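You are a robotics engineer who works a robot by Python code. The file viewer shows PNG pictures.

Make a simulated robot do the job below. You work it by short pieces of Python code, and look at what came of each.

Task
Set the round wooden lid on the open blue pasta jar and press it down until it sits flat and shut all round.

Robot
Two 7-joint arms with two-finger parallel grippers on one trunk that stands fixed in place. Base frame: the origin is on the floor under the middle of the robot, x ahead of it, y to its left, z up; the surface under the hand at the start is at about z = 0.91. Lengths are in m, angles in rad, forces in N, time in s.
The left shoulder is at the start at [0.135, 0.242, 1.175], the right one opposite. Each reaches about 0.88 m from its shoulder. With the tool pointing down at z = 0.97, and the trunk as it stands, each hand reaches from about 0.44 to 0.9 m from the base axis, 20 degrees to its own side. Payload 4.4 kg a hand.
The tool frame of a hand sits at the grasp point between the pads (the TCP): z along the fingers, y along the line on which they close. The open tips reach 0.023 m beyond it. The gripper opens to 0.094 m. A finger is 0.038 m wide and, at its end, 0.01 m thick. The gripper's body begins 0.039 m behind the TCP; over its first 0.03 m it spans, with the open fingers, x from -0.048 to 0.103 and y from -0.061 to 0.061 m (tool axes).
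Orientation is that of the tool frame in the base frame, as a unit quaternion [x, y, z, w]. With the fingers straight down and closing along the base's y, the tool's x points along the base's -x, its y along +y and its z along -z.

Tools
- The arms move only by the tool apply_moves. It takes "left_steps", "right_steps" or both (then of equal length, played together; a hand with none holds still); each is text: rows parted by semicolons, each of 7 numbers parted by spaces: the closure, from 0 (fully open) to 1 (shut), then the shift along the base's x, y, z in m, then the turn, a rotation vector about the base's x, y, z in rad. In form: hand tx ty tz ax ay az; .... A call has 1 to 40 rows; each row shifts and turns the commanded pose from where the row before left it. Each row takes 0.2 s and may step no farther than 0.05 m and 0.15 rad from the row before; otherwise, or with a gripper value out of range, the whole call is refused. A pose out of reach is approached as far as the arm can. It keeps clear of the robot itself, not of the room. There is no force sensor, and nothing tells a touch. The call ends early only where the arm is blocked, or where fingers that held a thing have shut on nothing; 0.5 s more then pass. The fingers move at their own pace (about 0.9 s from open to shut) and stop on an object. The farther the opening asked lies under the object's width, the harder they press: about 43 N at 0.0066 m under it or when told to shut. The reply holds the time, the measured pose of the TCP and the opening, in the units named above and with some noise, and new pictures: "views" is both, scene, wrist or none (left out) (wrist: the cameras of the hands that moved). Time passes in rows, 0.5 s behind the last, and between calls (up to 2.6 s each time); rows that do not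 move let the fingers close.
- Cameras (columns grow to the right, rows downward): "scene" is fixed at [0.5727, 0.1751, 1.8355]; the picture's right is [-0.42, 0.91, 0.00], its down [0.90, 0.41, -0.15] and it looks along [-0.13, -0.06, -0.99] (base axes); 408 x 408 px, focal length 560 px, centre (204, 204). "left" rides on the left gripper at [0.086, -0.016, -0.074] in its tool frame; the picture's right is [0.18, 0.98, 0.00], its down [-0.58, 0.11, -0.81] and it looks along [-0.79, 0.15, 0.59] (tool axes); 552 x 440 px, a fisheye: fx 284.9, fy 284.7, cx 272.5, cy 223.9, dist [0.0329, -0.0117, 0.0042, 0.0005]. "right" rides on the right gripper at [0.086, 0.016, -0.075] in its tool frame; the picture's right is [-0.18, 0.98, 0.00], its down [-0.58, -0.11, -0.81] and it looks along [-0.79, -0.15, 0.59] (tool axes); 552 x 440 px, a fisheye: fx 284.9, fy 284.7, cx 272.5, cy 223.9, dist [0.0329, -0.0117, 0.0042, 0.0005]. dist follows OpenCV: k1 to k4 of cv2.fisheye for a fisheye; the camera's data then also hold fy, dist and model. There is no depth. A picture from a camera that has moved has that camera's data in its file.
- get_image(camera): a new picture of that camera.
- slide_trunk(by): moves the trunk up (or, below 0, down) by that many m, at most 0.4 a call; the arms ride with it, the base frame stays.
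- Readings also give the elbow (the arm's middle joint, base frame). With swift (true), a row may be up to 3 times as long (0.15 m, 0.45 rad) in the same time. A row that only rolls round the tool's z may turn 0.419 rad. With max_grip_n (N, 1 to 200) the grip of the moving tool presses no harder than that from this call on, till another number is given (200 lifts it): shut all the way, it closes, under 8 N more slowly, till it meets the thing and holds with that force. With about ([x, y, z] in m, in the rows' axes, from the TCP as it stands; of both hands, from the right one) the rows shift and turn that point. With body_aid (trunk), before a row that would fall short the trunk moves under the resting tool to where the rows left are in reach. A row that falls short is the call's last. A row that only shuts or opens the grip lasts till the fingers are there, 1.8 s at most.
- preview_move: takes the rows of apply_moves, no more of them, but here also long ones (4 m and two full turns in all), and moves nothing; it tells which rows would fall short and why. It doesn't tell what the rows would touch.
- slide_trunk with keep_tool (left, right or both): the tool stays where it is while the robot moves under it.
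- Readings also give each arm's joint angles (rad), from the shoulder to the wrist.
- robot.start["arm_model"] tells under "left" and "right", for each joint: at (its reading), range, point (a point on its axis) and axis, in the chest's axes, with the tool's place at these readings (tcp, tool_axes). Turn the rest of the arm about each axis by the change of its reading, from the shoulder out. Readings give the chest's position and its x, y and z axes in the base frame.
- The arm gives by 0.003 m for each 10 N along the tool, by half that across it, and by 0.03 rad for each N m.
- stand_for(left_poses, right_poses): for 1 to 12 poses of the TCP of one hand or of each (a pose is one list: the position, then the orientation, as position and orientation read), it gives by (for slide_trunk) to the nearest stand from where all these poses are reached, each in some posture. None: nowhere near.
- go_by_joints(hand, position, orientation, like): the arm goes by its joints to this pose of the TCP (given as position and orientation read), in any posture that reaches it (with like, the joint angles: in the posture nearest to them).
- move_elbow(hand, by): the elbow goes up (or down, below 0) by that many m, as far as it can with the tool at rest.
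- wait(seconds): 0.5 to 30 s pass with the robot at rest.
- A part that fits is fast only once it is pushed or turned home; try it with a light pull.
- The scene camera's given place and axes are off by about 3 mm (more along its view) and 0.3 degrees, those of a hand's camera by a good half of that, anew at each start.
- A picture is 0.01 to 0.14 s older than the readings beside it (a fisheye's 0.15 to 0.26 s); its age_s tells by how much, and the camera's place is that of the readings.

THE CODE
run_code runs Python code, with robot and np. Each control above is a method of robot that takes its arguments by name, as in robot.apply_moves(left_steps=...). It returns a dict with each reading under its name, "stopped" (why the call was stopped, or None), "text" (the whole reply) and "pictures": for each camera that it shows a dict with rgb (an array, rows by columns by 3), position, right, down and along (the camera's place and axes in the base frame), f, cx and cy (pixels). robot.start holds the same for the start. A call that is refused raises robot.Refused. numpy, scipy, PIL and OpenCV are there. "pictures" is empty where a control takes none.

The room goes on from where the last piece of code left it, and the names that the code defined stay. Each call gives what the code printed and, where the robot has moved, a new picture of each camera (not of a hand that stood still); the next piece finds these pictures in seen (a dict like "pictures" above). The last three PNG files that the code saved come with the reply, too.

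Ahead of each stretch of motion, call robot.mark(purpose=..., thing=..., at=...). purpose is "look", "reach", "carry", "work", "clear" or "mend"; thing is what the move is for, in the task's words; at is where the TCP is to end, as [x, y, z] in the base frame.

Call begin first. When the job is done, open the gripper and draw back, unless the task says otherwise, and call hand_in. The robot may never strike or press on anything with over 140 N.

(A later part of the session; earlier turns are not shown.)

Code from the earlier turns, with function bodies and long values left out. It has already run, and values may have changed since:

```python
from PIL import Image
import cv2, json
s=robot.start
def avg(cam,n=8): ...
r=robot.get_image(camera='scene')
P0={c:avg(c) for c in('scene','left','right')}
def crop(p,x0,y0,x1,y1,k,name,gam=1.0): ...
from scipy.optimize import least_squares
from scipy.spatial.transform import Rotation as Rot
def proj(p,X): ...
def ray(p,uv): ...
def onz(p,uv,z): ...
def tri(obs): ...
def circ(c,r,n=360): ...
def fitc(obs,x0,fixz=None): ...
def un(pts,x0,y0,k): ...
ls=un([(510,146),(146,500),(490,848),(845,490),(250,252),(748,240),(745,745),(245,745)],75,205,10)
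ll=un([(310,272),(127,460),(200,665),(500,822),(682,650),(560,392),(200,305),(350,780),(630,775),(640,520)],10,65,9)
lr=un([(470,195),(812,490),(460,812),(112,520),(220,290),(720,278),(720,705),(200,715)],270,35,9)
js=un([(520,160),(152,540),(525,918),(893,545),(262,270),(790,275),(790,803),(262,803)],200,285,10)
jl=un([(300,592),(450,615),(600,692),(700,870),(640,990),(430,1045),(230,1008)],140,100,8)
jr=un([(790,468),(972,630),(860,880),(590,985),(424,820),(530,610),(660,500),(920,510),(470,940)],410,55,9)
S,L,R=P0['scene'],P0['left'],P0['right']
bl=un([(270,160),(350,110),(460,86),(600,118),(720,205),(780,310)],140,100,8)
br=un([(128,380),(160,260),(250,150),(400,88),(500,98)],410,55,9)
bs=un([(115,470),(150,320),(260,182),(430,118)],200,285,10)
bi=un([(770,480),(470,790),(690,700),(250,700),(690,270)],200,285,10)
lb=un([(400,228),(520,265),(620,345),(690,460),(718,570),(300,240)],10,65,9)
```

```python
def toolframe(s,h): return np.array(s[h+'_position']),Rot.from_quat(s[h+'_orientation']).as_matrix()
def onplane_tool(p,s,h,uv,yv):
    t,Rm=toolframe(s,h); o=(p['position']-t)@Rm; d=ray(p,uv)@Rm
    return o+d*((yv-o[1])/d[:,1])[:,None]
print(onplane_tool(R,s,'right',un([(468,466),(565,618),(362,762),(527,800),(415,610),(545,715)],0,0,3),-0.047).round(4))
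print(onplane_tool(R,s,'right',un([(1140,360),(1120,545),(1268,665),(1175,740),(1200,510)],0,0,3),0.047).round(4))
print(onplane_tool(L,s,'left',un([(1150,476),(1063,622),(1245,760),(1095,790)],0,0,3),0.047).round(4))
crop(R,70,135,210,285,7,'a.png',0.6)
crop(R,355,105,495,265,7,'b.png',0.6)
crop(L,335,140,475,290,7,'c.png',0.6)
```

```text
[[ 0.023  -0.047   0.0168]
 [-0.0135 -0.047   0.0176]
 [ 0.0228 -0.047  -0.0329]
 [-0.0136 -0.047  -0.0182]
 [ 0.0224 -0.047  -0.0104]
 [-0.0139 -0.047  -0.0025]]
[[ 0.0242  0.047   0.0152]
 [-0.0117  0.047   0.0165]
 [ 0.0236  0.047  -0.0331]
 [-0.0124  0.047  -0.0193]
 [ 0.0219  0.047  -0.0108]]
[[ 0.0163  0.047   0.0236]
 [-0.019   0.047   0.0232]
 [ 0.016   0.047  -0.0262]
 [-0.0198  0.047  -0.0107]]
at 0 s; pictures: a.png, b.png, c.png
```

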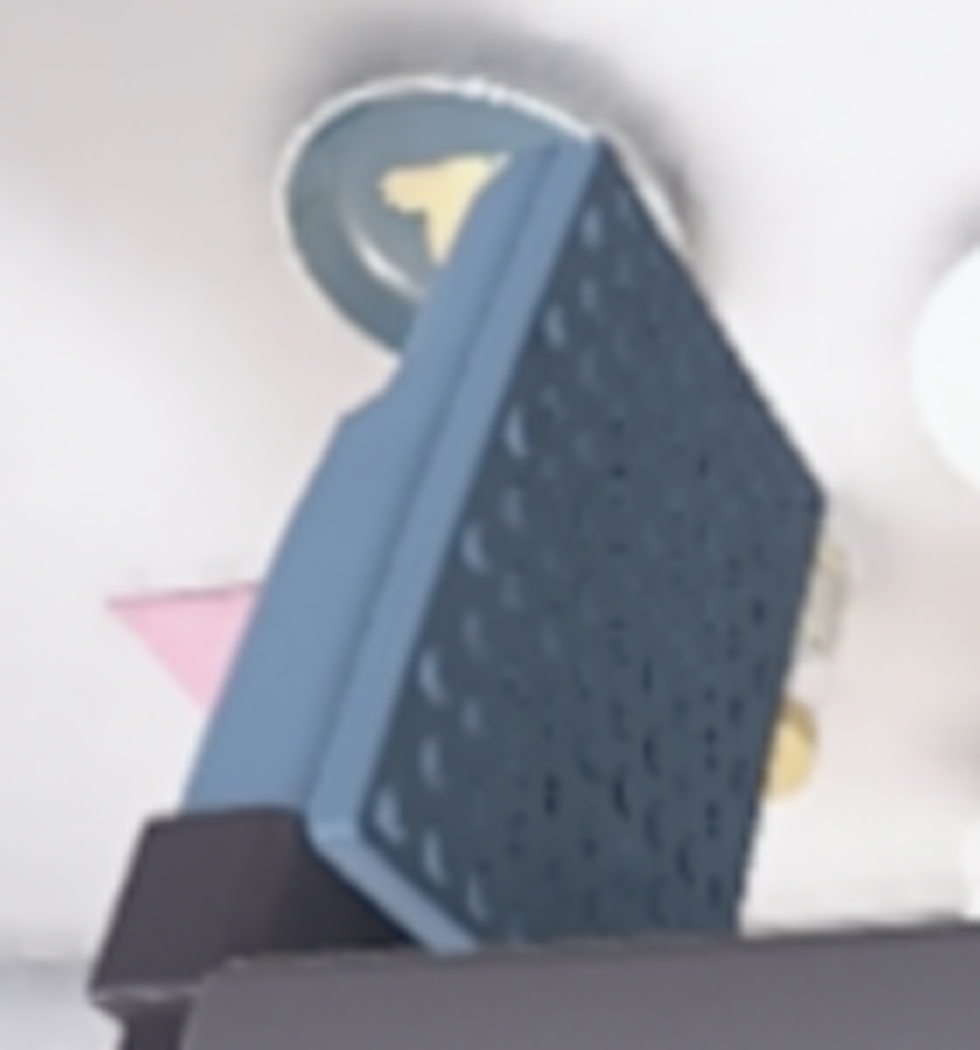

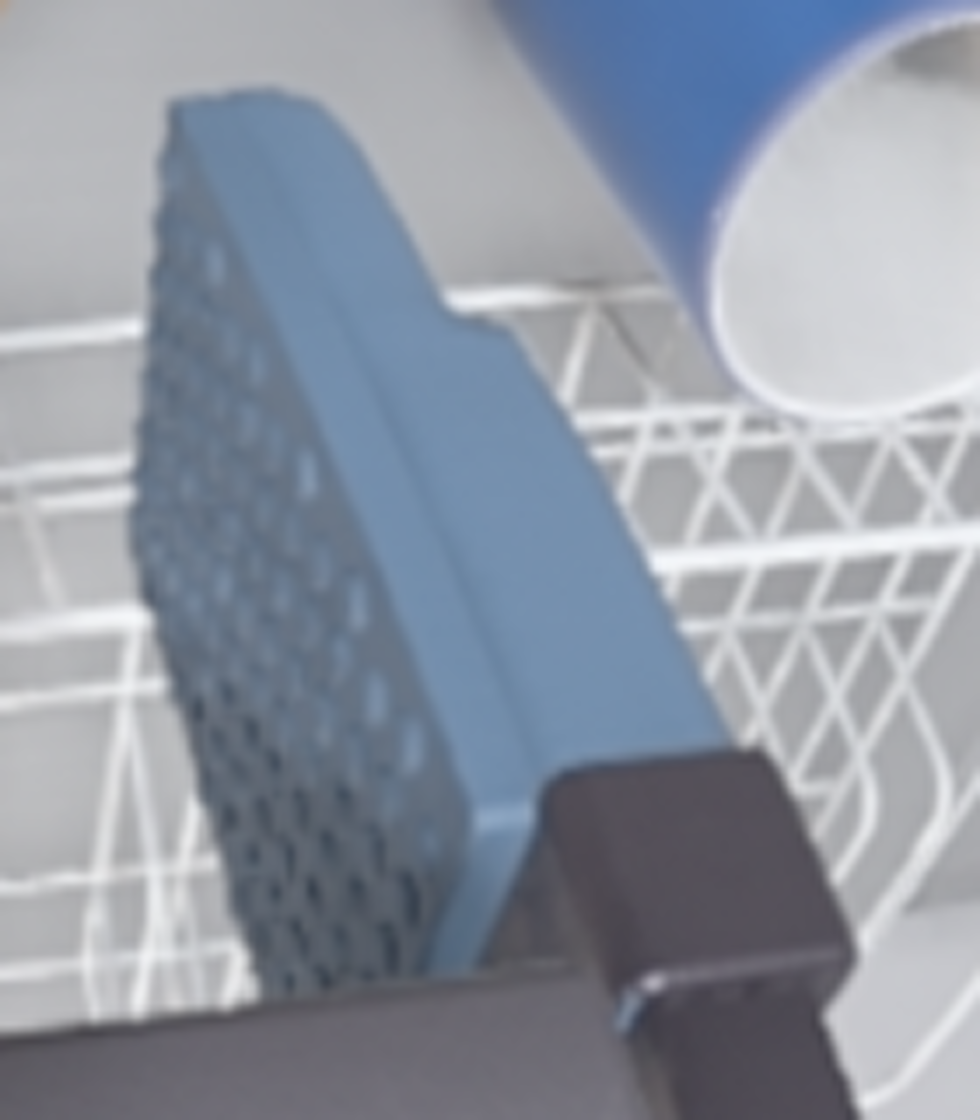

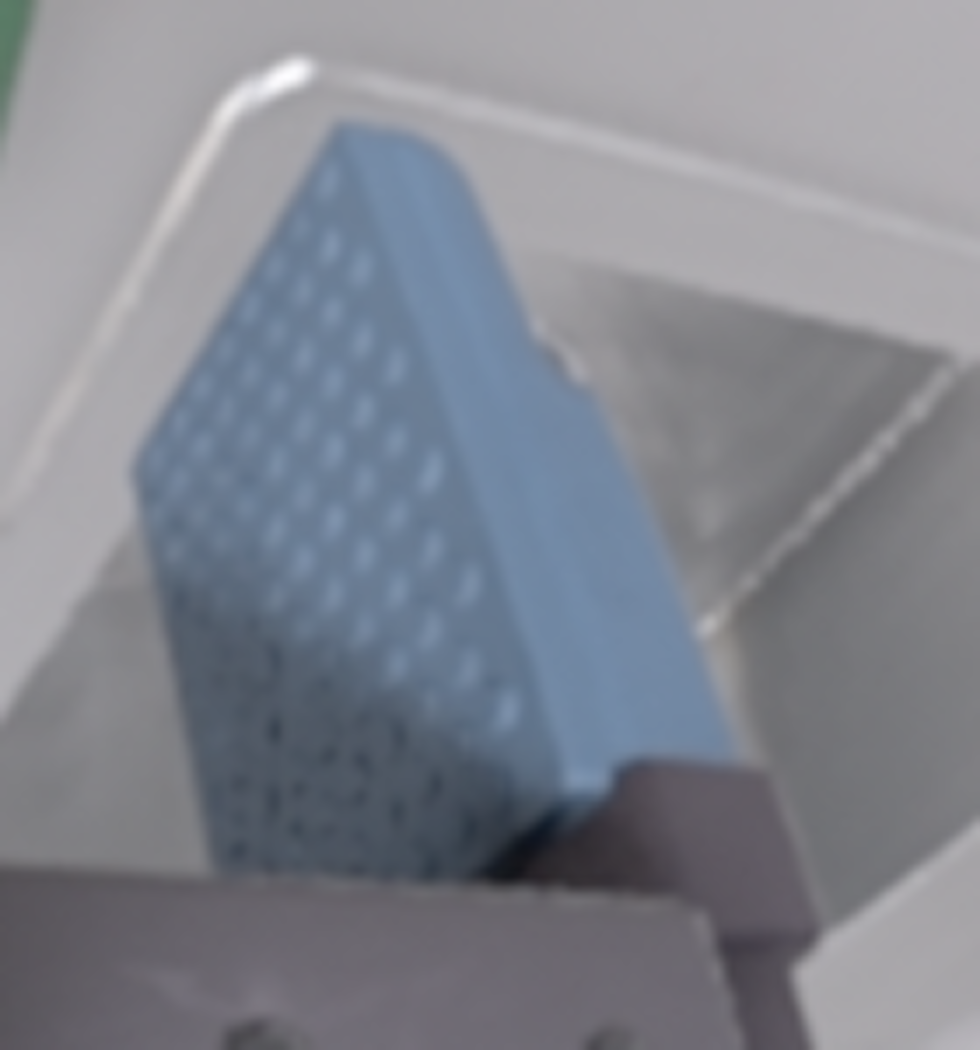

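```python
print('rack top corner',tri([(S,un([(205,992)],0,0,3)[0]),(R,un([(982,600)],0,0,3)[0]),(L,un([(152,692)],0,0,3)[0])]))
print(onz(S,un([(205,992),(250,1000),(700,1215),(75,1220)],0,0,3),1.02).round(3))
print('cam px',proj(S,R['position'])*3)
t,Rm=toolframe(s,'right')
print(((onz(S,un([(475,40),(445,92),(400,0),(430,0),(365,50)],0,0,3),1.325)-t)@Rm).round(3))
print(((onz(S,un([(125,400),(232,455),(258,400)],0,0,3),1.31)-t)@Rm).round(3))
R0=Rot.from_quat([0,1,0,0])
def pair(c,phi,rad,tilt=0):
    u=np.array([-np.sin(phi),np.cos(phi),0]); c=np.array(c,float)
    tl=Rot.from_rotvec([0,-tilt,0])
    return {'left':(c+rad*u,Rot.from_rotvec([0,0,-np.pi/2+phi])*R0*tl),'right':(c-rad*u,Rot.from_rotvec([0,0,np.pi/2+phi])*R0*tl)}
cur={h:(np.array(s[h+'_position']),Rot.from_quat(s[h+'_orientation'])) for h in('left','right')}
def rows(start,poses,g):
    out=[];p0,r0=start
    for i,(p,r) in enumerate(poses):
        gi=g[i] if hasattr(g,'__len__') else g
        out.append(' '.join(f'{v:.5f}' for v in [gi,*(p-p0),*(r*r0.inv()).as_rotvec()])); p0,r0=p,r
    return '; '.join(out)
lid=np.array([0.580,0.040,0.932]); jar=np.array([0.607,0.268,1.033])
for phi in (np.radians(14),):
  for rad in (0.059,0.064):
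    seq=[pair([*lid[:2],1.06],phi,rad),pair([*lid[:2],.938],phi,rad),pair([*lid[:2],1.09],phi,rad),pair([*jar[:2],1.09],phi,rad),pair([*jar[:2],1.045],phi,rad)]
    r=robot.preview_move(**{h+'_steps':rows(cur[h],[q[h] for q in seq],0) for h in cur})
    print(phi,rad,r['text'])
```

```text
rack top corner (array([0.70910963, 0.02863007, 1.02947737]), [array([0.74, 2.46]), array([ 0.14, -0.92]), array([-2.02, -0.26])])
[[0.708 0.024 1.02 ]
 [0.702 0.045 1.02 ]
 [0.702 0.279 1.02 ]
 [0.826 0.016 1.02 ]]
cam px [[398.2700813   81.41752804]]
[[ 0.108  0.035 -0.084]
 [ 0.088  0.034 -0.084]
 [ 0.111  0.007 -0.084]
 [ 0.115  0.016 -0.084]
 [ 0.09   0.004 -0.084]]
[[-0.044 -0.019 -0.069]
 [-0.046  0.021 -0.069]
 [-0.026  0.02  -0.069]]
0.24434609527920614 0.059 right hand would fall short: row 1, 2, 3, 4, 5 (row 1: joint 7 at its end (1 is at the shoulder); short by 0.056 m and 0.454 rad; another posture of the arm reaches the last pose; with body_aid the robot looks for a place from which the rows are in reach)
0.24434609527920614 0.064 right hand would fall short: row 1, 2, 3, 4, 5 (row 1: joint 7 at its end (1 is at the shoulder); short by 0.057 m and 0.454 rad; another posture of the arm reaches the last pose; with body_aid the robot looks for a place from which the rows are in reach)
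at 0 s; pictures: scene
```

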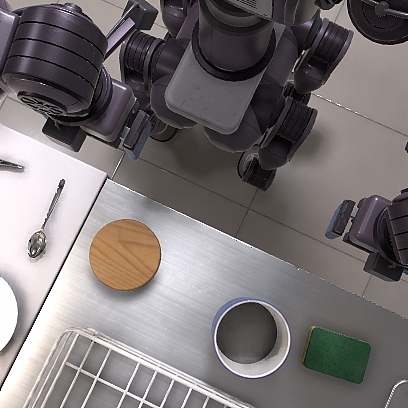

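```python
def pair(c,aL,aR,rad,tilt=0):
    # aL, aR: turn of each hand from the start orientation (deg); tool x points radially outward
    c=np.array(c,float); out={}
    for h,a in(('left',-aL),('right',aR)):
        r=Rot.from_rotvec([0,0,np.radians(a)])*R0
        out[h]=(c+rad*r.as_matrix()[:,0], r*Rot.from_rotvec([0,-np.radians(tilt),0]))
    return out
for aL,aR,rad,tilt in [(80,76,.06,0),(80,72,.06,0),(80,68,.06,0),(80,64,.06,0),(80,68,.064,0),(80,68,.06,4),(80,68,.06,8),(80,72,.06,8)]:
    seq=[pair([*lid[:2],1.06],aL,aR,rad,tilt),pair([*lid[:2],.938],aL,aR,rad,tilt),pair([*lid[:2],1.09],aL,aR,rad,tilt),pair([*jar[:2],1.09],aL,aR,rad,tilt),pair([*jar[:2],1.045],aL,aR,rad,tilt)]
    r=robot.preview_move(**{h+'_steps':rows(cur[h],[q[h] for q in seq],0) for h in cur})
    print(aL,aR,rad,tilt,r['text'])
print(r.keys())
```

```text
80 76 0.06 0 right hand would fall short: row 4, 5 (row 4: joint 7 at its end (1 is at the shoulder); short by 0.048 m and 0.017 rad; another posture of the arm reaches the last pose; with body_aid the robot looks for a place from which the rows are in reach)
80 72 0.06 0 every row is in reach
80 68 0.06 0 every row is in reach
80 64 0.06 0 every row is in reach
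80 68 0.064 0 every row is in reach
80 68 0.06 4 every row is in reach
80 68 0.06 8 every row is in reach
80 72 0.06 8 every row is in reach
dict_keys(['stopped', 'text', 'every row is in reach', 'pictures'])
at 0 s; pictures: scene
```

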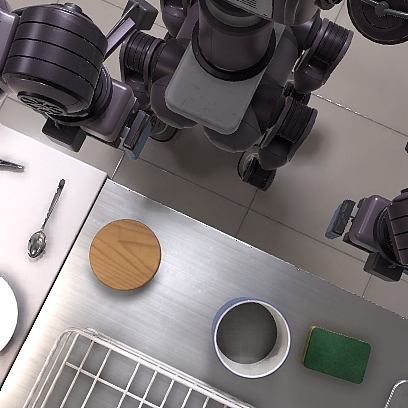

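```python
for aL,aR,rad,tilt in [(80,68,.055,0),(80,68,.05,0),(80,68,.04,0),(80,68,.02,0)]:
    seq=[pair([*lid[:2],1.06],aL,aR,rad,tilt),pair([*lid[:2],.938],aL,aR,rad,tilt)]
    r=robot.preview_move(**{h+'_steps':rows(cur[h],[q[h] for q in seq],0) for h in cur})
    print(aL,aR,rad,tilt,r['text'])
# left hand against the resting right hand, same relative pose as planned
pr,rr=cur['right']
for rad,tilt in [(.08,0),(.07,0),(.065,0),(.06,0),(.055,0),(.05,0),(.06,5),(.06,10)]:
    pl,rl=cur['left']
    q=pair([0,0,0],80,68,rad,tilt)
    T=rl*q['left'][1].inv()
    tgt=(pl+T.apply(q['right'][0]-q['left'][0]),T*q['right'][1])
    T=rr*q['right'][1].inv()
    tgt=(pr+T.apply(q['left'][0]-q['right'][0]),T*q['left'][1])
    r=robot.preview_move(left_steps=rows(cur['left'],[(tgt[0]+[.06,.2,0],tgt[1]),(tgt[0]+[.04,.02,0],tgt[1]),tgt],0))
    print(rad,tilt,tgt[0].round(3),r['text'])
crop(S,0,0,170,170,6,'a.png',0.6)
crop(S,308,170,408,300,8,'b.png',0.6)
```

```text
80 68 0.055 0 every row is in reach
80 68 0.05 0 every row is in reach
80 68 0.04 0 left hand would fall short: row 1, 2 (row 1: the arm would meet the other arm; short by 0.008 m and 0.035 rad; another posture of the arm reaches the last pose; with body_aid the robot looks for a place from which the rows are in reach)
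right hand would fall short: row 2 (row 2: the arm would meet the other arm; short by 0.106 m and 0.0 rad; another posture of the arm reaches the last pose; with body_aid the robot looks for a place from which the rows are in reach)
80 68 0.02 0 left hand would fall short: row 1 (row 1: the arm would meet the other arm; short by 0.048 m and 0.192 rad; another posture of the arm reaches the last pose; with body_aid the robot looks for a place from which the rows are in reach)
right hand would fall short: row 1 (row 1: the arm would meet the other arm; short by 0.03 m and 0.175 rad; another posture of the arm reaches the last pose; with body_aid the robot looks for a place from which the rows are in reach)
0.08 0 [0.608 0.031 1.241] every row is in reach
0.07 0 [0.59  0.026 1.241] every row is in reach
0.065 0 [0.58  0.023 1.241] every row is in reach
0.06 0 [0.571 0.021 1.241] every row is in reach
0.055 0 [0.562 0.018 1.241] every row is in reach
0.05 0 [0.553 0.015 1.241] every row is in reach
0.06 5 [0.571 0.021 1.232] every row is in reach
0.06 10 [0.569 0.021 1.222] every row is in reach
at 0 s; pictures: scene, a.png, b.png
```

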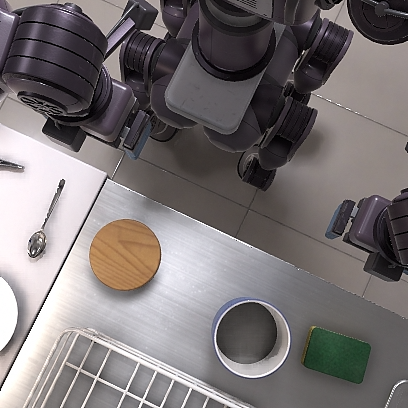

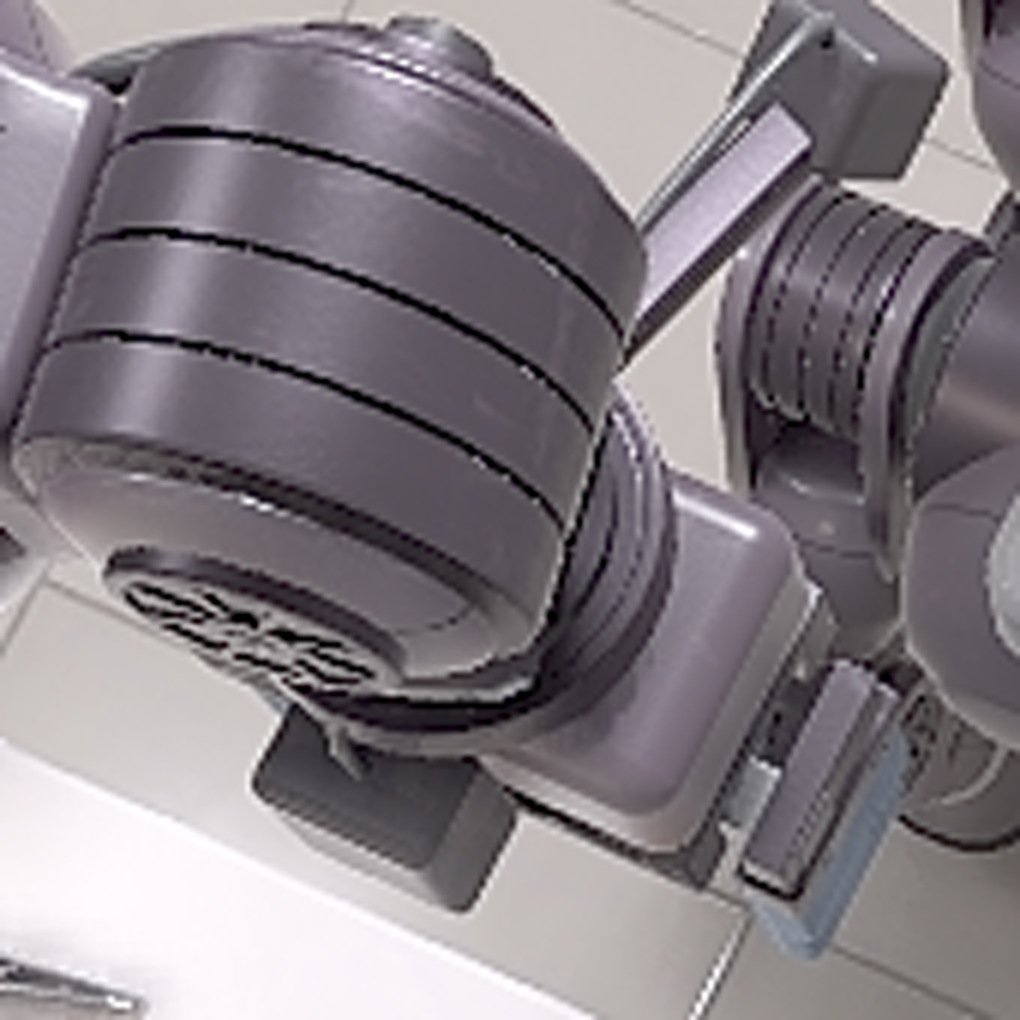

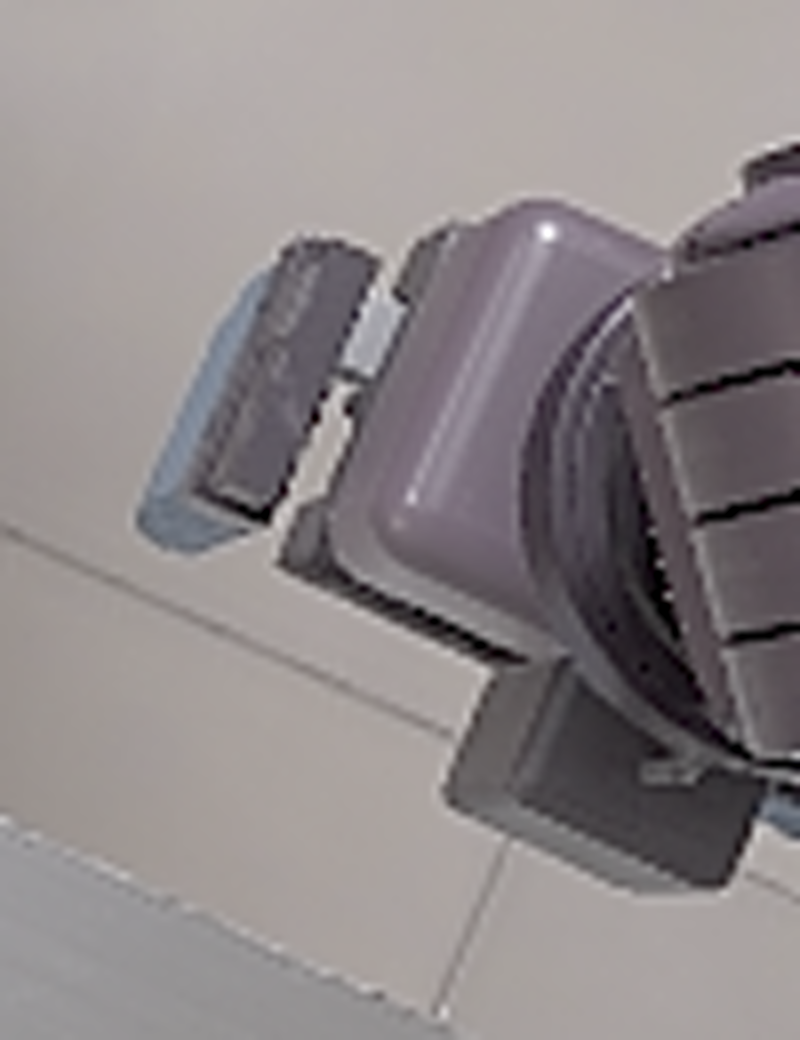

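```python
from scipy.spatial import cKDTree
def box(lo,hi,d=.004):
    g=np.stack(np.meshgrid(*[np.linspace(a,b,max(2,int((b-a)/d)+1)) for a,b in zip(lo,hi)]),-1).reshape(-1,3)
    return g[(np.isclose(g,lo)|np.isclose(g,hi)).any(1)]
def handpts(h):
    sg=1 if h=='right' else -1
    return np.vstack([box([-.019,.047,-.04],[.019,.061,.023]),box([-.019,-.061,-.04],[.019,-.047,.023]),box([-.03,-.05,-.11],[.03,.05,-.039]),
      box([-.048,-.021,-.08],[-.025,.021,-.04]),box([.07,sg*.018-.02,-.105],[.117,sg*.018+.02,-.055]),box([-.04,-.04,-.2],[.04,.04,-.11])])
HP={h:handpts(h) for h in cur}
def sm(t): t=np.clip(t,0,1); return t*t*(3-2*t)
def clear(path):
    for i in range(len(path['left'])):
        W={h:path[h][i][1].apply(HP[h])+path[h][i][0] for h in path}
        dh=cKDTree(W['left']).query(W['right'])[0].min()
        A=np.vstack(list(W.values()))
        dj=np.hypot(np.maximum(np.linalg.norm(A[:,:2]-jar[:2],axis=1)-.056,0),np.maximum(A[:,2]-1.035,0)).min()
        dr=np.linalg.norm(np.maximum(np.maximum(np.array([.698,.015,.9])-A,A-np.array([1,.42,1.035])),0),axis=1).min()
        print(i,path['left'][i][0].round(3),path['right'][i][0].round(3),f'hands {dh:.3f} jar {dj:.3f} rack {dr:.3f}')
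aL,aR,rad=80,68,.061
goal=pair([*lid[:2],.985],aL,aR,rad)
N=16; path={}
for h in cur:
    p0,r0=cur[h];p1,r1=goal[h];rv=(r1*r0.inv()).as_rotvec();path[h]=[]
    for i in range(1,N+1):
        t=i/N; a=sm(t/.85); b=sm((t-.3)/.7) if h=='left' else sm(t)
        c=.5*sm(t/.85)+.5*min(t/.85,1)
        path[h].append((p0+(p1-p0)*[a,a,b],Rot.from_rotvec(rv*c)*r0))
clear(path)
st={h+'_steps':rows(cur[h],path[h],0) for h in cur}
print(st['left_steps'])
print(robot.preview_move(**st)['text'])
```

```text
0 [0.435 0.339 1.165] [ 0.462 -0.011  1.239] hands 0.228 jar 0.147 rack 0.263
1 [0.441 0.329 1.165] [ 0.466 -0.012  1.23 ] hands 0.216 jar 0.145 rack 0.253
2 [0.45  0.313 1.165] [ 0.472 -0.012  1.218] hands 0.199 jar 0.142 rack 0.240
3 [0.462 0.292 1.165] [ 0.48  -0.012  1.201] hands 0.178 jar 0.129 rack 0.225
4 [0.475 0.268 1.165] [ 0.49  -0.013  1.182] hands 0.156 jar 0.115 rack 0.208
5 [0.489 0.243 1.159] [ 0.5   -0.013  1.16 ] hands 0.133 jar 0.102 rack 0.188
6 [0.504 0.216 1.147] [ 0.511 -0.014  1.137] hands 0.112 jar 0.089 rack 0.165
7 [0.519 0.19  1.129] [ 0.521 -0.015  1.113] hands 0.092 jar 0.071 rack 0.140
8 [0.533 0.165 1.108] [ 0.531 -0.015  1.089] hands 0.068 jar 0.051 rack 0.115
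9 [0.546 0.142 1.085] [ 0.54  -0.016  1.066] hands 0.048 jar 0.038 rack 0.093
10 [0.556 0.123 1.061] [ 0.548 -0.016  1.044] hands 0.032 jar 0.049 rack 0.078
11 [0.564 0.109 1.038] [ 0.553 -0.016  1.025] hands 0.021 jar 0.065 rack 0.070
12 [0.569 0.101 1.017] [ 0.557 -0.017  1.009] hands 0.014 jar 0.044 rack 0.066
13 [0.569 0.1   1.   ] [ 0.557 -0.017  0.996] hands 0.013 jar 0.029 rack 0.065
14 [0.569 0.1   0.989] [ 0.557 -0.017  0.988] hands 0.013 jar 0.023 rack 0.065
15 [0.569 0.1   0.985] [ 0.557 -0.017  0.985] hands 0.013 jar 0.021 rack 0.065
0.00000 0.00210 -0.00374 0.00000 0.00000 0.00000 -0.06210; 0.00000 0.00586 -0.01046 0.00000 0.00000 0.00000 -0.08142; 0.00000 0.00898 -0.01602 0.00000 0.00000 0.00000 -0.09740; 0.00000 0.01144 -0.02042 0.00000 0.00000 0.00000 -0.11006; 0.00000 0.01326 -0.02366 -0.00017 0.00000 0.00000 -0.11939; 0.00000 0.01443 -0.02574 -0.00559 0.00000 0.00000 -0.12538; 0.00000 0.01494 -0.02667 -0.01236 0.00000 0.00000 -0.12804; 0.00000 0.01481 -0.02644 -0.01759 0.00000 0.00000 -0.12738; 0.00000 0.01404 -0.02505 -0.02128 0.00000 0.00000 -0.12338; 0.00000 0.01261 -0.02250 -0.02343 0.00000 0.00000 -0.11605; 0.00000 0.01053 -0.01880 -0.02405 0.00000 0.00000 -0.10540; 0.00000 0.00781 -0.01393 -0.02313 0.00000 0.00000 -0.09141; 0.00000 0.00443 -0.00791 -0.02066 0.00000 0.00000 -0.07409; 0.00000 0.00077 -0.00138 -0.01666 0.00000 0.00000 -0.03476; 0.00000 0.00000 0.00000 -0.01113 0.00000 0.00000 0.00000; 0.00000 0.00000 0.00000 -0.00405 0.00000 0.00000 0.00000
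every row is in reach
at 0 s; pictures: scene
```

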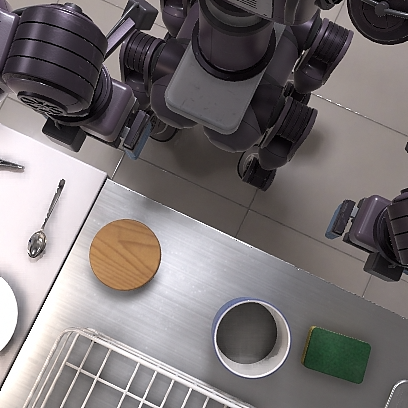

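```python
robot.mark(purpose='reach',thing='round wooden lid',at=[round(float(v),4) for v in pair([*lid[:2],.938],aL,aR,rad)['right'][0]])
r=robot.apply_moves(**st)
print(r['text']); s1=r
cur={h:path[h][-1] for h in cur}
print({h:(cur[h][0].round(4),cur[h][1].as_quat().round(3)) for h in cur})
P1={c:avg(c) for c in('scene','left','right')}
crop(P1['left'],90,30,470,290,4,'a.png',0.7)
crop(P1['right'],90,30,470,290,4,'b.png',0.7)
```

```text
time: 3.6
left_position: [0.5694, 0.1003, 0.9856]
left_orientation: [0.642, 0.766, 0.001, -0.001]
left_width: 0.094
left_joint angles: [1.438, 0.906, -1.093, 1.969, 1.438, -1.637, -0.051]
left_elbow: [0.4595, 0.4289, 1.1321]
right_position: [0.5554, -0.0172, 0.9858]
right_orientation: [-0.558, 0.83, 0.0, -0.003]
right_width: 0.0942
right_joint angles: [1.606, 0.74, -1.253, 1.897, -1.656, 1.557, -2.838]
right_elbow: [0.4979, -0.3567, 1.1536]
left joints allow a turn about the tool's z of: [2.967, -2.269]
right joints allow a turn about the tool's z of: [2.269, -0.175]
trunk travel left (down, up): [-0.185, 0.203]
chest position: [0.0973, 0.0, 1.1779]
chest axes: [[0.9664, 0.0, -0.2572], [0.0, 1.0, 0.0001], [0.2572, -0.0001, 0.9664]]
{'left': (array([0.5694, 0.1001, 0.985 ]), array([0.643, 0.766, 0.   , 0.   ])), 'right': (array([ 0.5571, -0.0166,  0.985 ]), array([-0.559,  0.829,  0.   , -0.   ]))}
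at 4 s; pictures: scene, right, left, a.png, b.png
```

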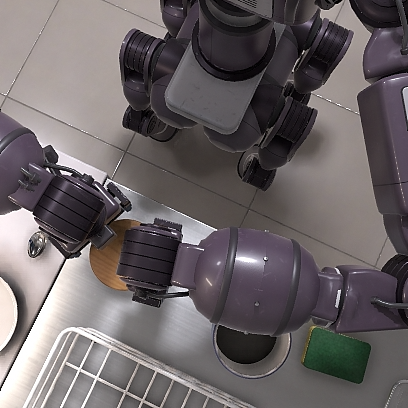

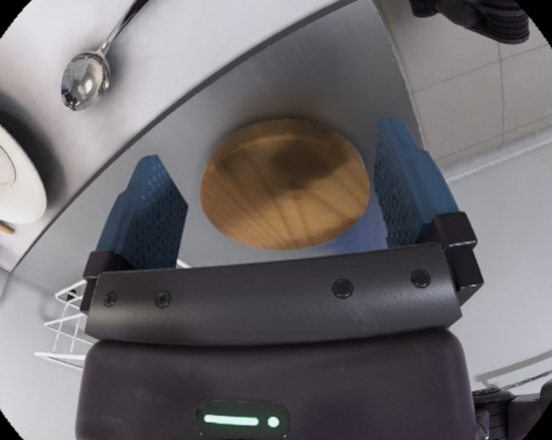

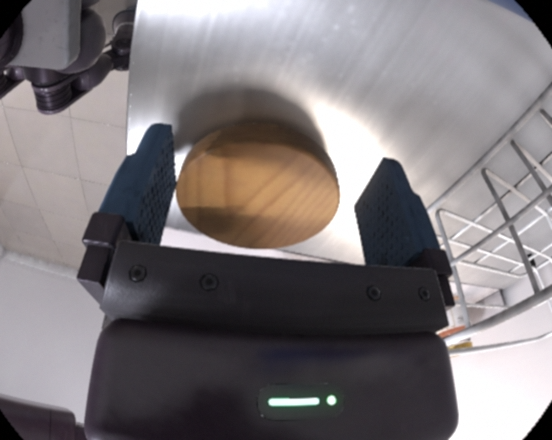

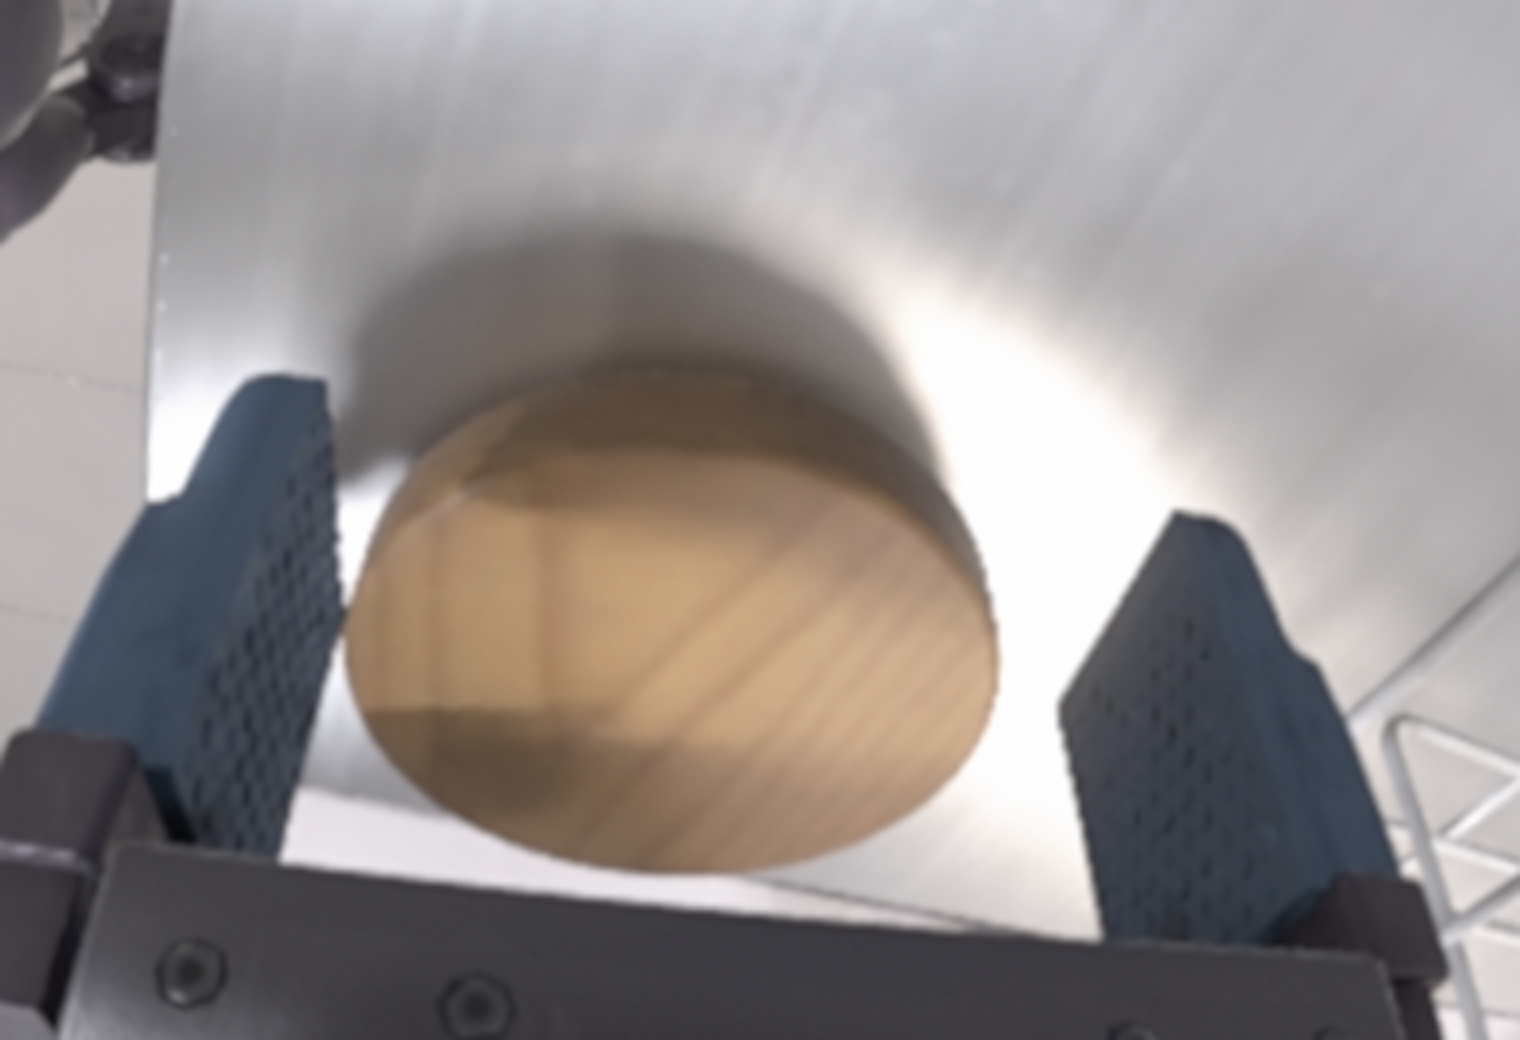

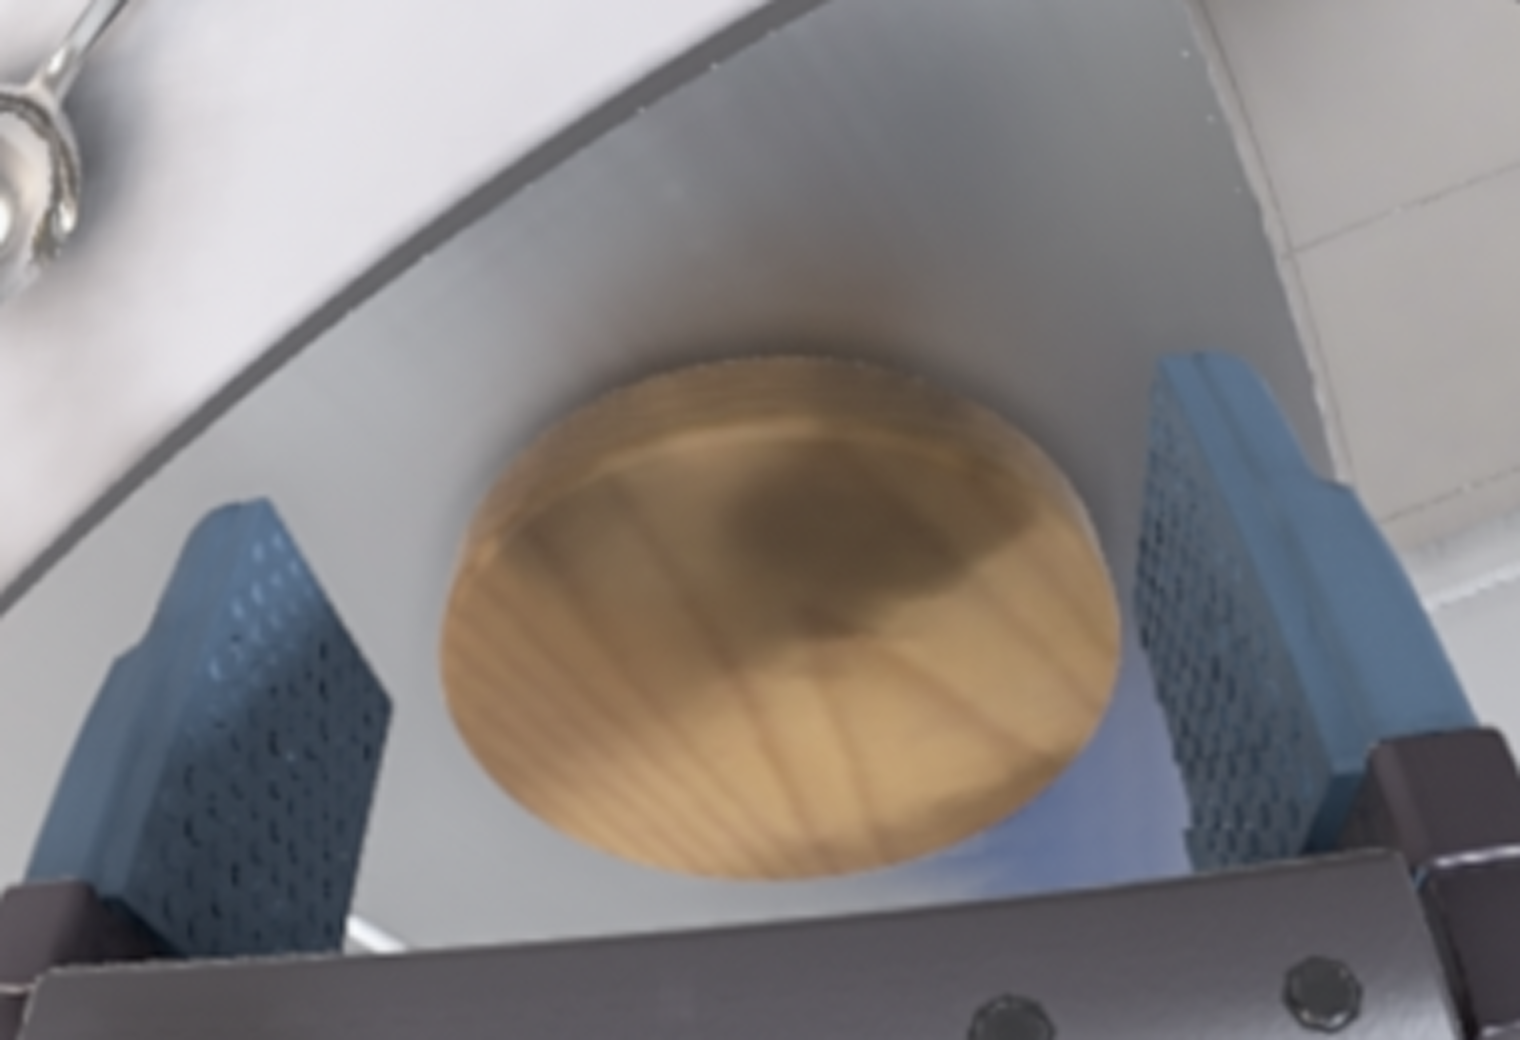

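```python
l1t=un([(346,635),(385,712),(480,805),(600,862),(700,875),(830,860),(940,790),(997,670),(960,565),(850,482),(680,447),(530,463),(430,510)],90,30,4)
l1b=un([(440,440),(520,396),(650,370),(760,376),(850,412),(920,480)],90,30,4)
r1t=un([(440,660),(475,745),(560,822),(660,866),(770,881),(900,862),(1020,805),(1100,710),(1119,625),(1060,515),(940,440),(790,418),(650,438),(530,505)],90,30,4)
r1b=un([(520,452),(600,398),(700,362),(780,355),(900,374),(1000,415)],90,30,4)
# gripper features in the tool frame (mirror for left): far tip outer, far tip inner, near tip outer, near tip inner, near pad root
fR=un([(268,498),(393,705),(1160,357),(1134,608),(1332,775)],90,30,4)
fL=un([(1178,511),(1058,708),(326,382),(345,622),(168,768)],90,30,4)
bR=un([(330,898),(490,898),(1028,865),(1261,835)],0,0,3); bL=un([(1272,881),(1121,878),(628,847),(413,818)],0,0,3)
def adj(p,d):
    A=np.stack([p['right'],p['down'],p['along']],1); q=dict(p)
    q['position']=p['position']+A@d[:3]; B=A@Rot.from_rotvec(d[3:]).as_matrix()
    q['right'],q['down'],q['along']=B.T; return q
def cres(p,uv,c,r):
    X=onz(p,uv,c[2]); v=X-c; n=np.linalg.norm(v,axis=1); u=v/n[:,None]
    Y=c+r*u; T=np.cross([0,0,1],u); a=proj(p,Y); t=proj(p,Y+1e-4*T)-a; t/=np.linalg.norm(t,axis=1)[:,None]
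    e=uv-a; return e[:,0]*t[:,1]-e[:,1]*t[:,0]
def tw(st_,h,X): t,Rm=toolframe(st_,h); return t+np.array(X)@Rm.T
def res0(x):
    dS,dL,dR=x[:6],x[6:12],x[12:18]; lc=x[18:21];lr_=x[21];lz=x[22];jc=x[23:26];jr_=x[26];jo=x[27];tz=x[28];fw,fy,fz=x[29:32];bx,bz,b1,b2=x[32:36]
    S_,L_,R_,L1,R1=adj(S,dS),adj(L,dL),adj(R,dR),adj(P1['left'],dL),adj(P1['right'],dR)
    lb_=np.array([*lc[:2],lz]); jb=np.array([*jc[:2],tz])
    o=[cres(S_,ls,lc,lr_),cres(L_,ll,lc,lr_),cres(R_,lr,lc,lr_),cres(L1,l1t,lc,lr_),cres(R1,r1t,lc,lr_),cres(L1,l1b,lb_,lr_),cres(R1,r1b,lb_,lr_),cres(L_,lb,lb_,lr_),
       cres(S_,js,jc,jr_),cres(L_,jl,jc,jr_),cres(R_,jr,jc,jr_),cres(S_,bs,jb,jo)*.3,cres(L_,bl,jb,jo),cres(R_,br,jb,jo)]
    F=np.array([[fw,-fy,fz],[-fw,-fy,fz],[fw,fy,fz],[-fw,fy,fz]]);B=np.array([[bx,-b2,bz],[bx,-b1,bz],[bx,b1,bz],[bx,b2,bz]])
    o+=[.5*(proj(R_,tw(s,'right',F))-fR[:4]).ravel(),.5*(proj(L_,tw(s,'left',F*[1,-1,1]))-fL[:4]).ravel(),.5*(proj(R_,tw(s,'right',B))-bR).ravel(),.5*(proj(L_,tw(s,'left',B*[1,-1,1]))-bL).ravel()]
    o=[a/.4 for a in o]
    o+=[dS/[.003,.003,.006,.005,.005,.005],dL/[.002,.002,.004,.003,.003,.003],dR/[.002,.002,.004,.003,.003,.003],[(fw-.0185)/.001,(fy-.047)/.001,(fz-.0225)/.001]]
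    return o
x0=np.r_[np.zeros(18),.58,.04,.932,.057,.915,.607,.268,1.033,.052,.055,.91,.0185,.047,.022,.028,-.045,.02,.04]
o=least_squares(lambda x:np.concatenate(res0(x)),x0,x_scale=.001); X=o.x
sd=np.sqrt(np.diag(np.linalg.inv(o.jac.T@o.jac)))
np.set_printoptions(suppress=True,linewidth=150)
print(X[:18].reshape(3,6).round(4)); print('lid',X[18:23].round(4),sd[18:23].round(4)); print('jar',X[23:29].round(4),sd[23:29].round(4)); print(X[29:].round(4))
print([round(float(np.sqrt(np.mean(np.square(a)))),2) for a in res0(X)])
```

```text
[[-0.0003 -0.0002 -0.0032 -0.0033  0.0011 -0.0029]
 [ 0.0001  0.001  -0.0059 -0.0003  0.0006 -0.0041]
 [ 0.0012 -0.001   0.0039 -0.0006 -0.0044 -0.0003]]
lid [0.5803 0.0386 0.9351 0.0565 0.9181] [0.0002 0.0001 0.0009 0.0001 0.0009]
jar [0.6099 0.2677 1.0308 0.0522 0.0543 0.9089] [0.0006 0.0003 0.001  0.0002 0.0005 0.0015]
[ 0.0186  0.0485  0.0227  0.0263 -0.0488  0.0219  0.0399]
[0.53, 1.28, 1.56, 4.73, 1.97, 4.27, 1.87, 1.13, 0.44, 0.89, 1.05, 0.57, 0.96, 0.78, 0.62, 0.73, 0.34, 0.48, 0.44, 0.85, 0.8, 0.88]
at 4 s; pictures: none, as the robot has not moved
```

```python
def over(p,circles,x0,y0,x1,y1,k,name,gam=.7,pts=()):
    a=crop(p,x0,y0,x1,y1,k,None,gam).copy()
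    for c,r,col in circles:
        for u in proj(p,circ(c,r,120)):
            q=((u-[x0,y0]+.5)*k-.5); cv2.circle(a,(int(round(q[0])),int(round(q[1]))),1,col,-1)
    for u in pts:
        q=((u-[x0,y0]+.5)*k-.5); cv2.circle(a,(int(round(q[0])),int(round(q[1]))),3,(0,0,255),1)
    Image.fromarray(a).save(name)
dS,dL,dR=X[:6],X[6:12],X[12:18]
cs=[(X[18:21],X[21],(255,0,0)),([*X[18:20],X[22]],X[21],(0,255,0))]
over(adj(P1['left'],dL),cs,160,90,360,260,6,'a.png',pts=np.vstack([l1t,l1b]))
over(adj(P1['right'],dR),cs,185,90,385,260,6,'b.png',pts=np.vstack([r1t,r1b]))
print([ (a*.4).round(1) for a in res0(X)[3:7]])
for h in('left','right'):
    for P,s_ in((P0,s),(P1,s1)):
        t,Rm=toolframe(s_,h); print(h,((P[h]['position']-t)@Rm).round(4),(P[h]['along']@Rm).round(4))
    print(s1['pictures'][h]['position'] if s1['pictures'] else None,P1[h]['position'])
```

```text
[array([-2.1,  3.8,  3.7,  0.2, -1.1, -2.7, -0.6,  0.3,  0.4,  0.7,  1.9,  1. ,  0. ]), array([-0.9,  1. ,  0.7, -0.6, -1.2, -0.6,  0.2,  1. , -0.2, -0.1, -1.1, -0.7, -1. ,  0.4]), array([-2. , -1.2, -0.7, -1.6, -0.5,  3. ]), array([-0.2,  0.5,  0.2,  0.7,  1.5,  0.4])]
left [ 0.0866 -0.0177 -0.0729] [-0.793   0.1489  0.5907]
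left [ 0.085  -0.0175 -0.074 ] [-0.7922  0.1472  0.5923]
None [0.5373 0.1807 1.0598]
right [ 0.0878  0.0168 -0.0762] [-0.7922 -0.1471  0.5923]
right [ 0.0861  0.0162 -0.0754] [-0.7932 -0.1477  0.5907]
None [ 0.5083 -0.0906  1.0617]
at 4 s; pictures: a.png, b.png
```

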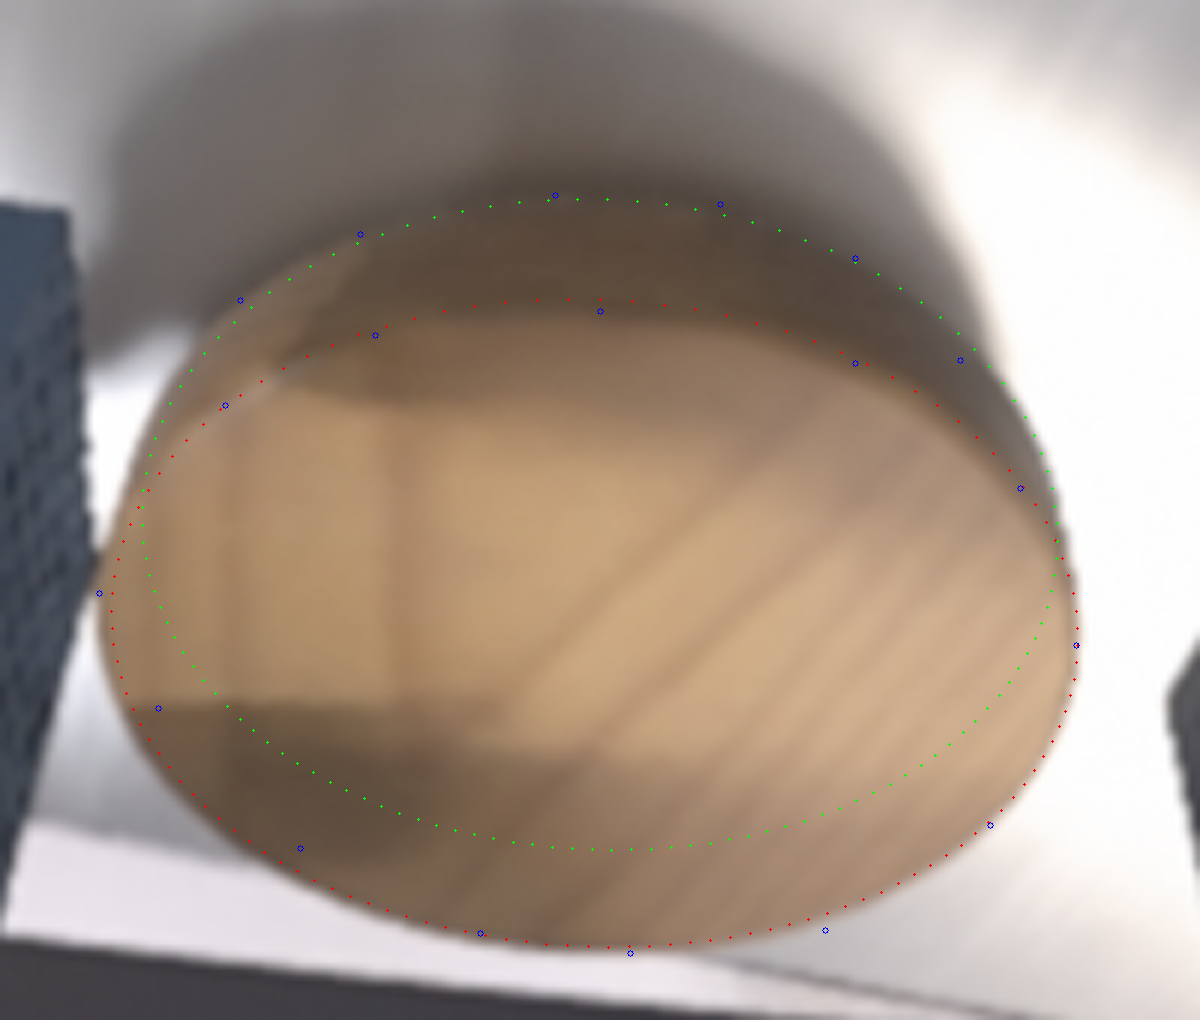

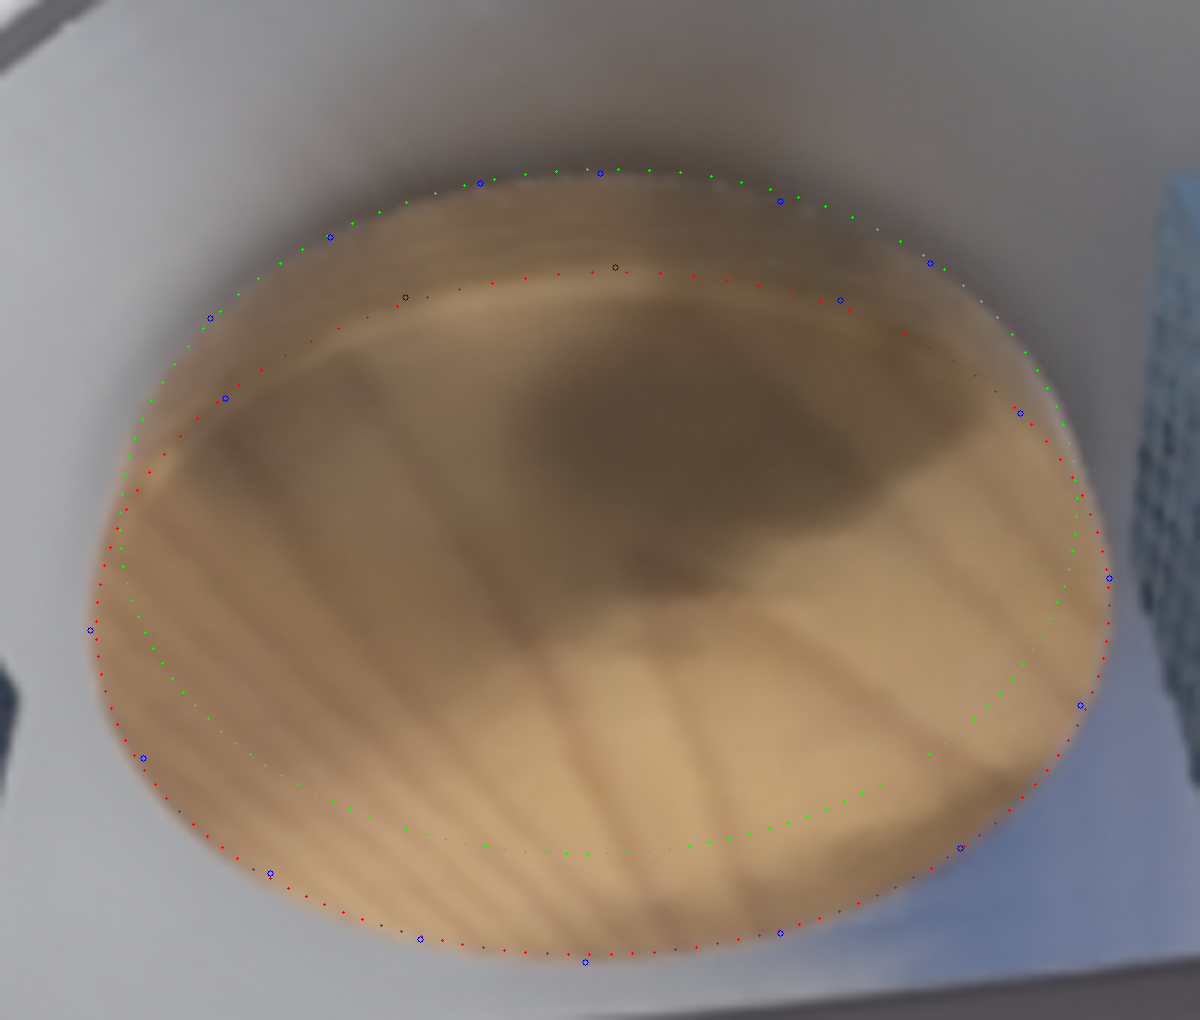

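```python
lid=np.array([.5800,.0386,.934])
cur={'left':(np.array([.5697,.1000,.9853]),cur['left'][1]),'right':(np.array([.5558,-.0169,.986]),cur['right'][1])}
goal=pair([*lid[:2],.939],aL,aR,rad)
ts=[.2,.55,.87,1,1,1,1]; g=[0,0,0,.04,.16,.27,.27]
path={h:[(cur[h][0]+(goal[h][0]-cur[h][0])*t,goal[h][1]) for t in ts] for h in cur}
robot.mark(purpose='reach',thing='round wooden lid',at=[round(float(v),4) for v in goal['right'][0]])
r=robot.apply_moves(**{h+'_steps':rows(cur[h],path[h],g) for h in cur},max_grip_n=15)
print(r['text']); s2=r; cur={h:path[h][-1] for h in cur}; print({h:cur[h][0].round(4) for h in cur})
P2={c:avg(c,4) for c in('scene','left','right')}
crop(P2['left'],90,80,470,300,4,'a.png',0.7)
crop(P2['right'],90,80,470,300,4,'b.png',0.7)
```

```text
time: 7.3
left_position: [0.5724, 0.1013, 0.9382]
left_orientation: [0.641, 0.768, 0.003, -0.002]
left_width: 0.0701
left_joint angles: [1.377, 0.88, -1.138, 1.941, 1.349, -1.585, -0.066]
left_elbow: [0.4572, 0.4299, 1.1038]
right_position: [0.5575, -0.0194, 0.9398]
right_orientation: [-0.555, 0.832, -0.001, -0.002]
right_width: 0.0687
right_joint angles: [1.545, 0.724, -1.3, 1.874, -1.738, 1.503, -2.845]
right_elbow: [0.4909, -0.3597, 1.1306]
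left joints allow a turn about the tool's z of: [2.967, -2.269]
right joints allow a turn about the tool's z of: [2.269, -0.175]
trunk travel left (down, up): [-0.185, 0.203]
chest position: [0.0972, 0.0001, 1.1779]
chest axes: [[0.9663, 0.0, -0.2573], [0.0, 1.0, 0.0], [0.2573, 0.0, 0.9663]]
{'left': array([0.5694, 0.0987, 0.939 ]), 'right': array([ 0.5571, -0.018 ,  0.939 ])}
at 7 s; pictures: scene, right, left, a.png, b.png
```

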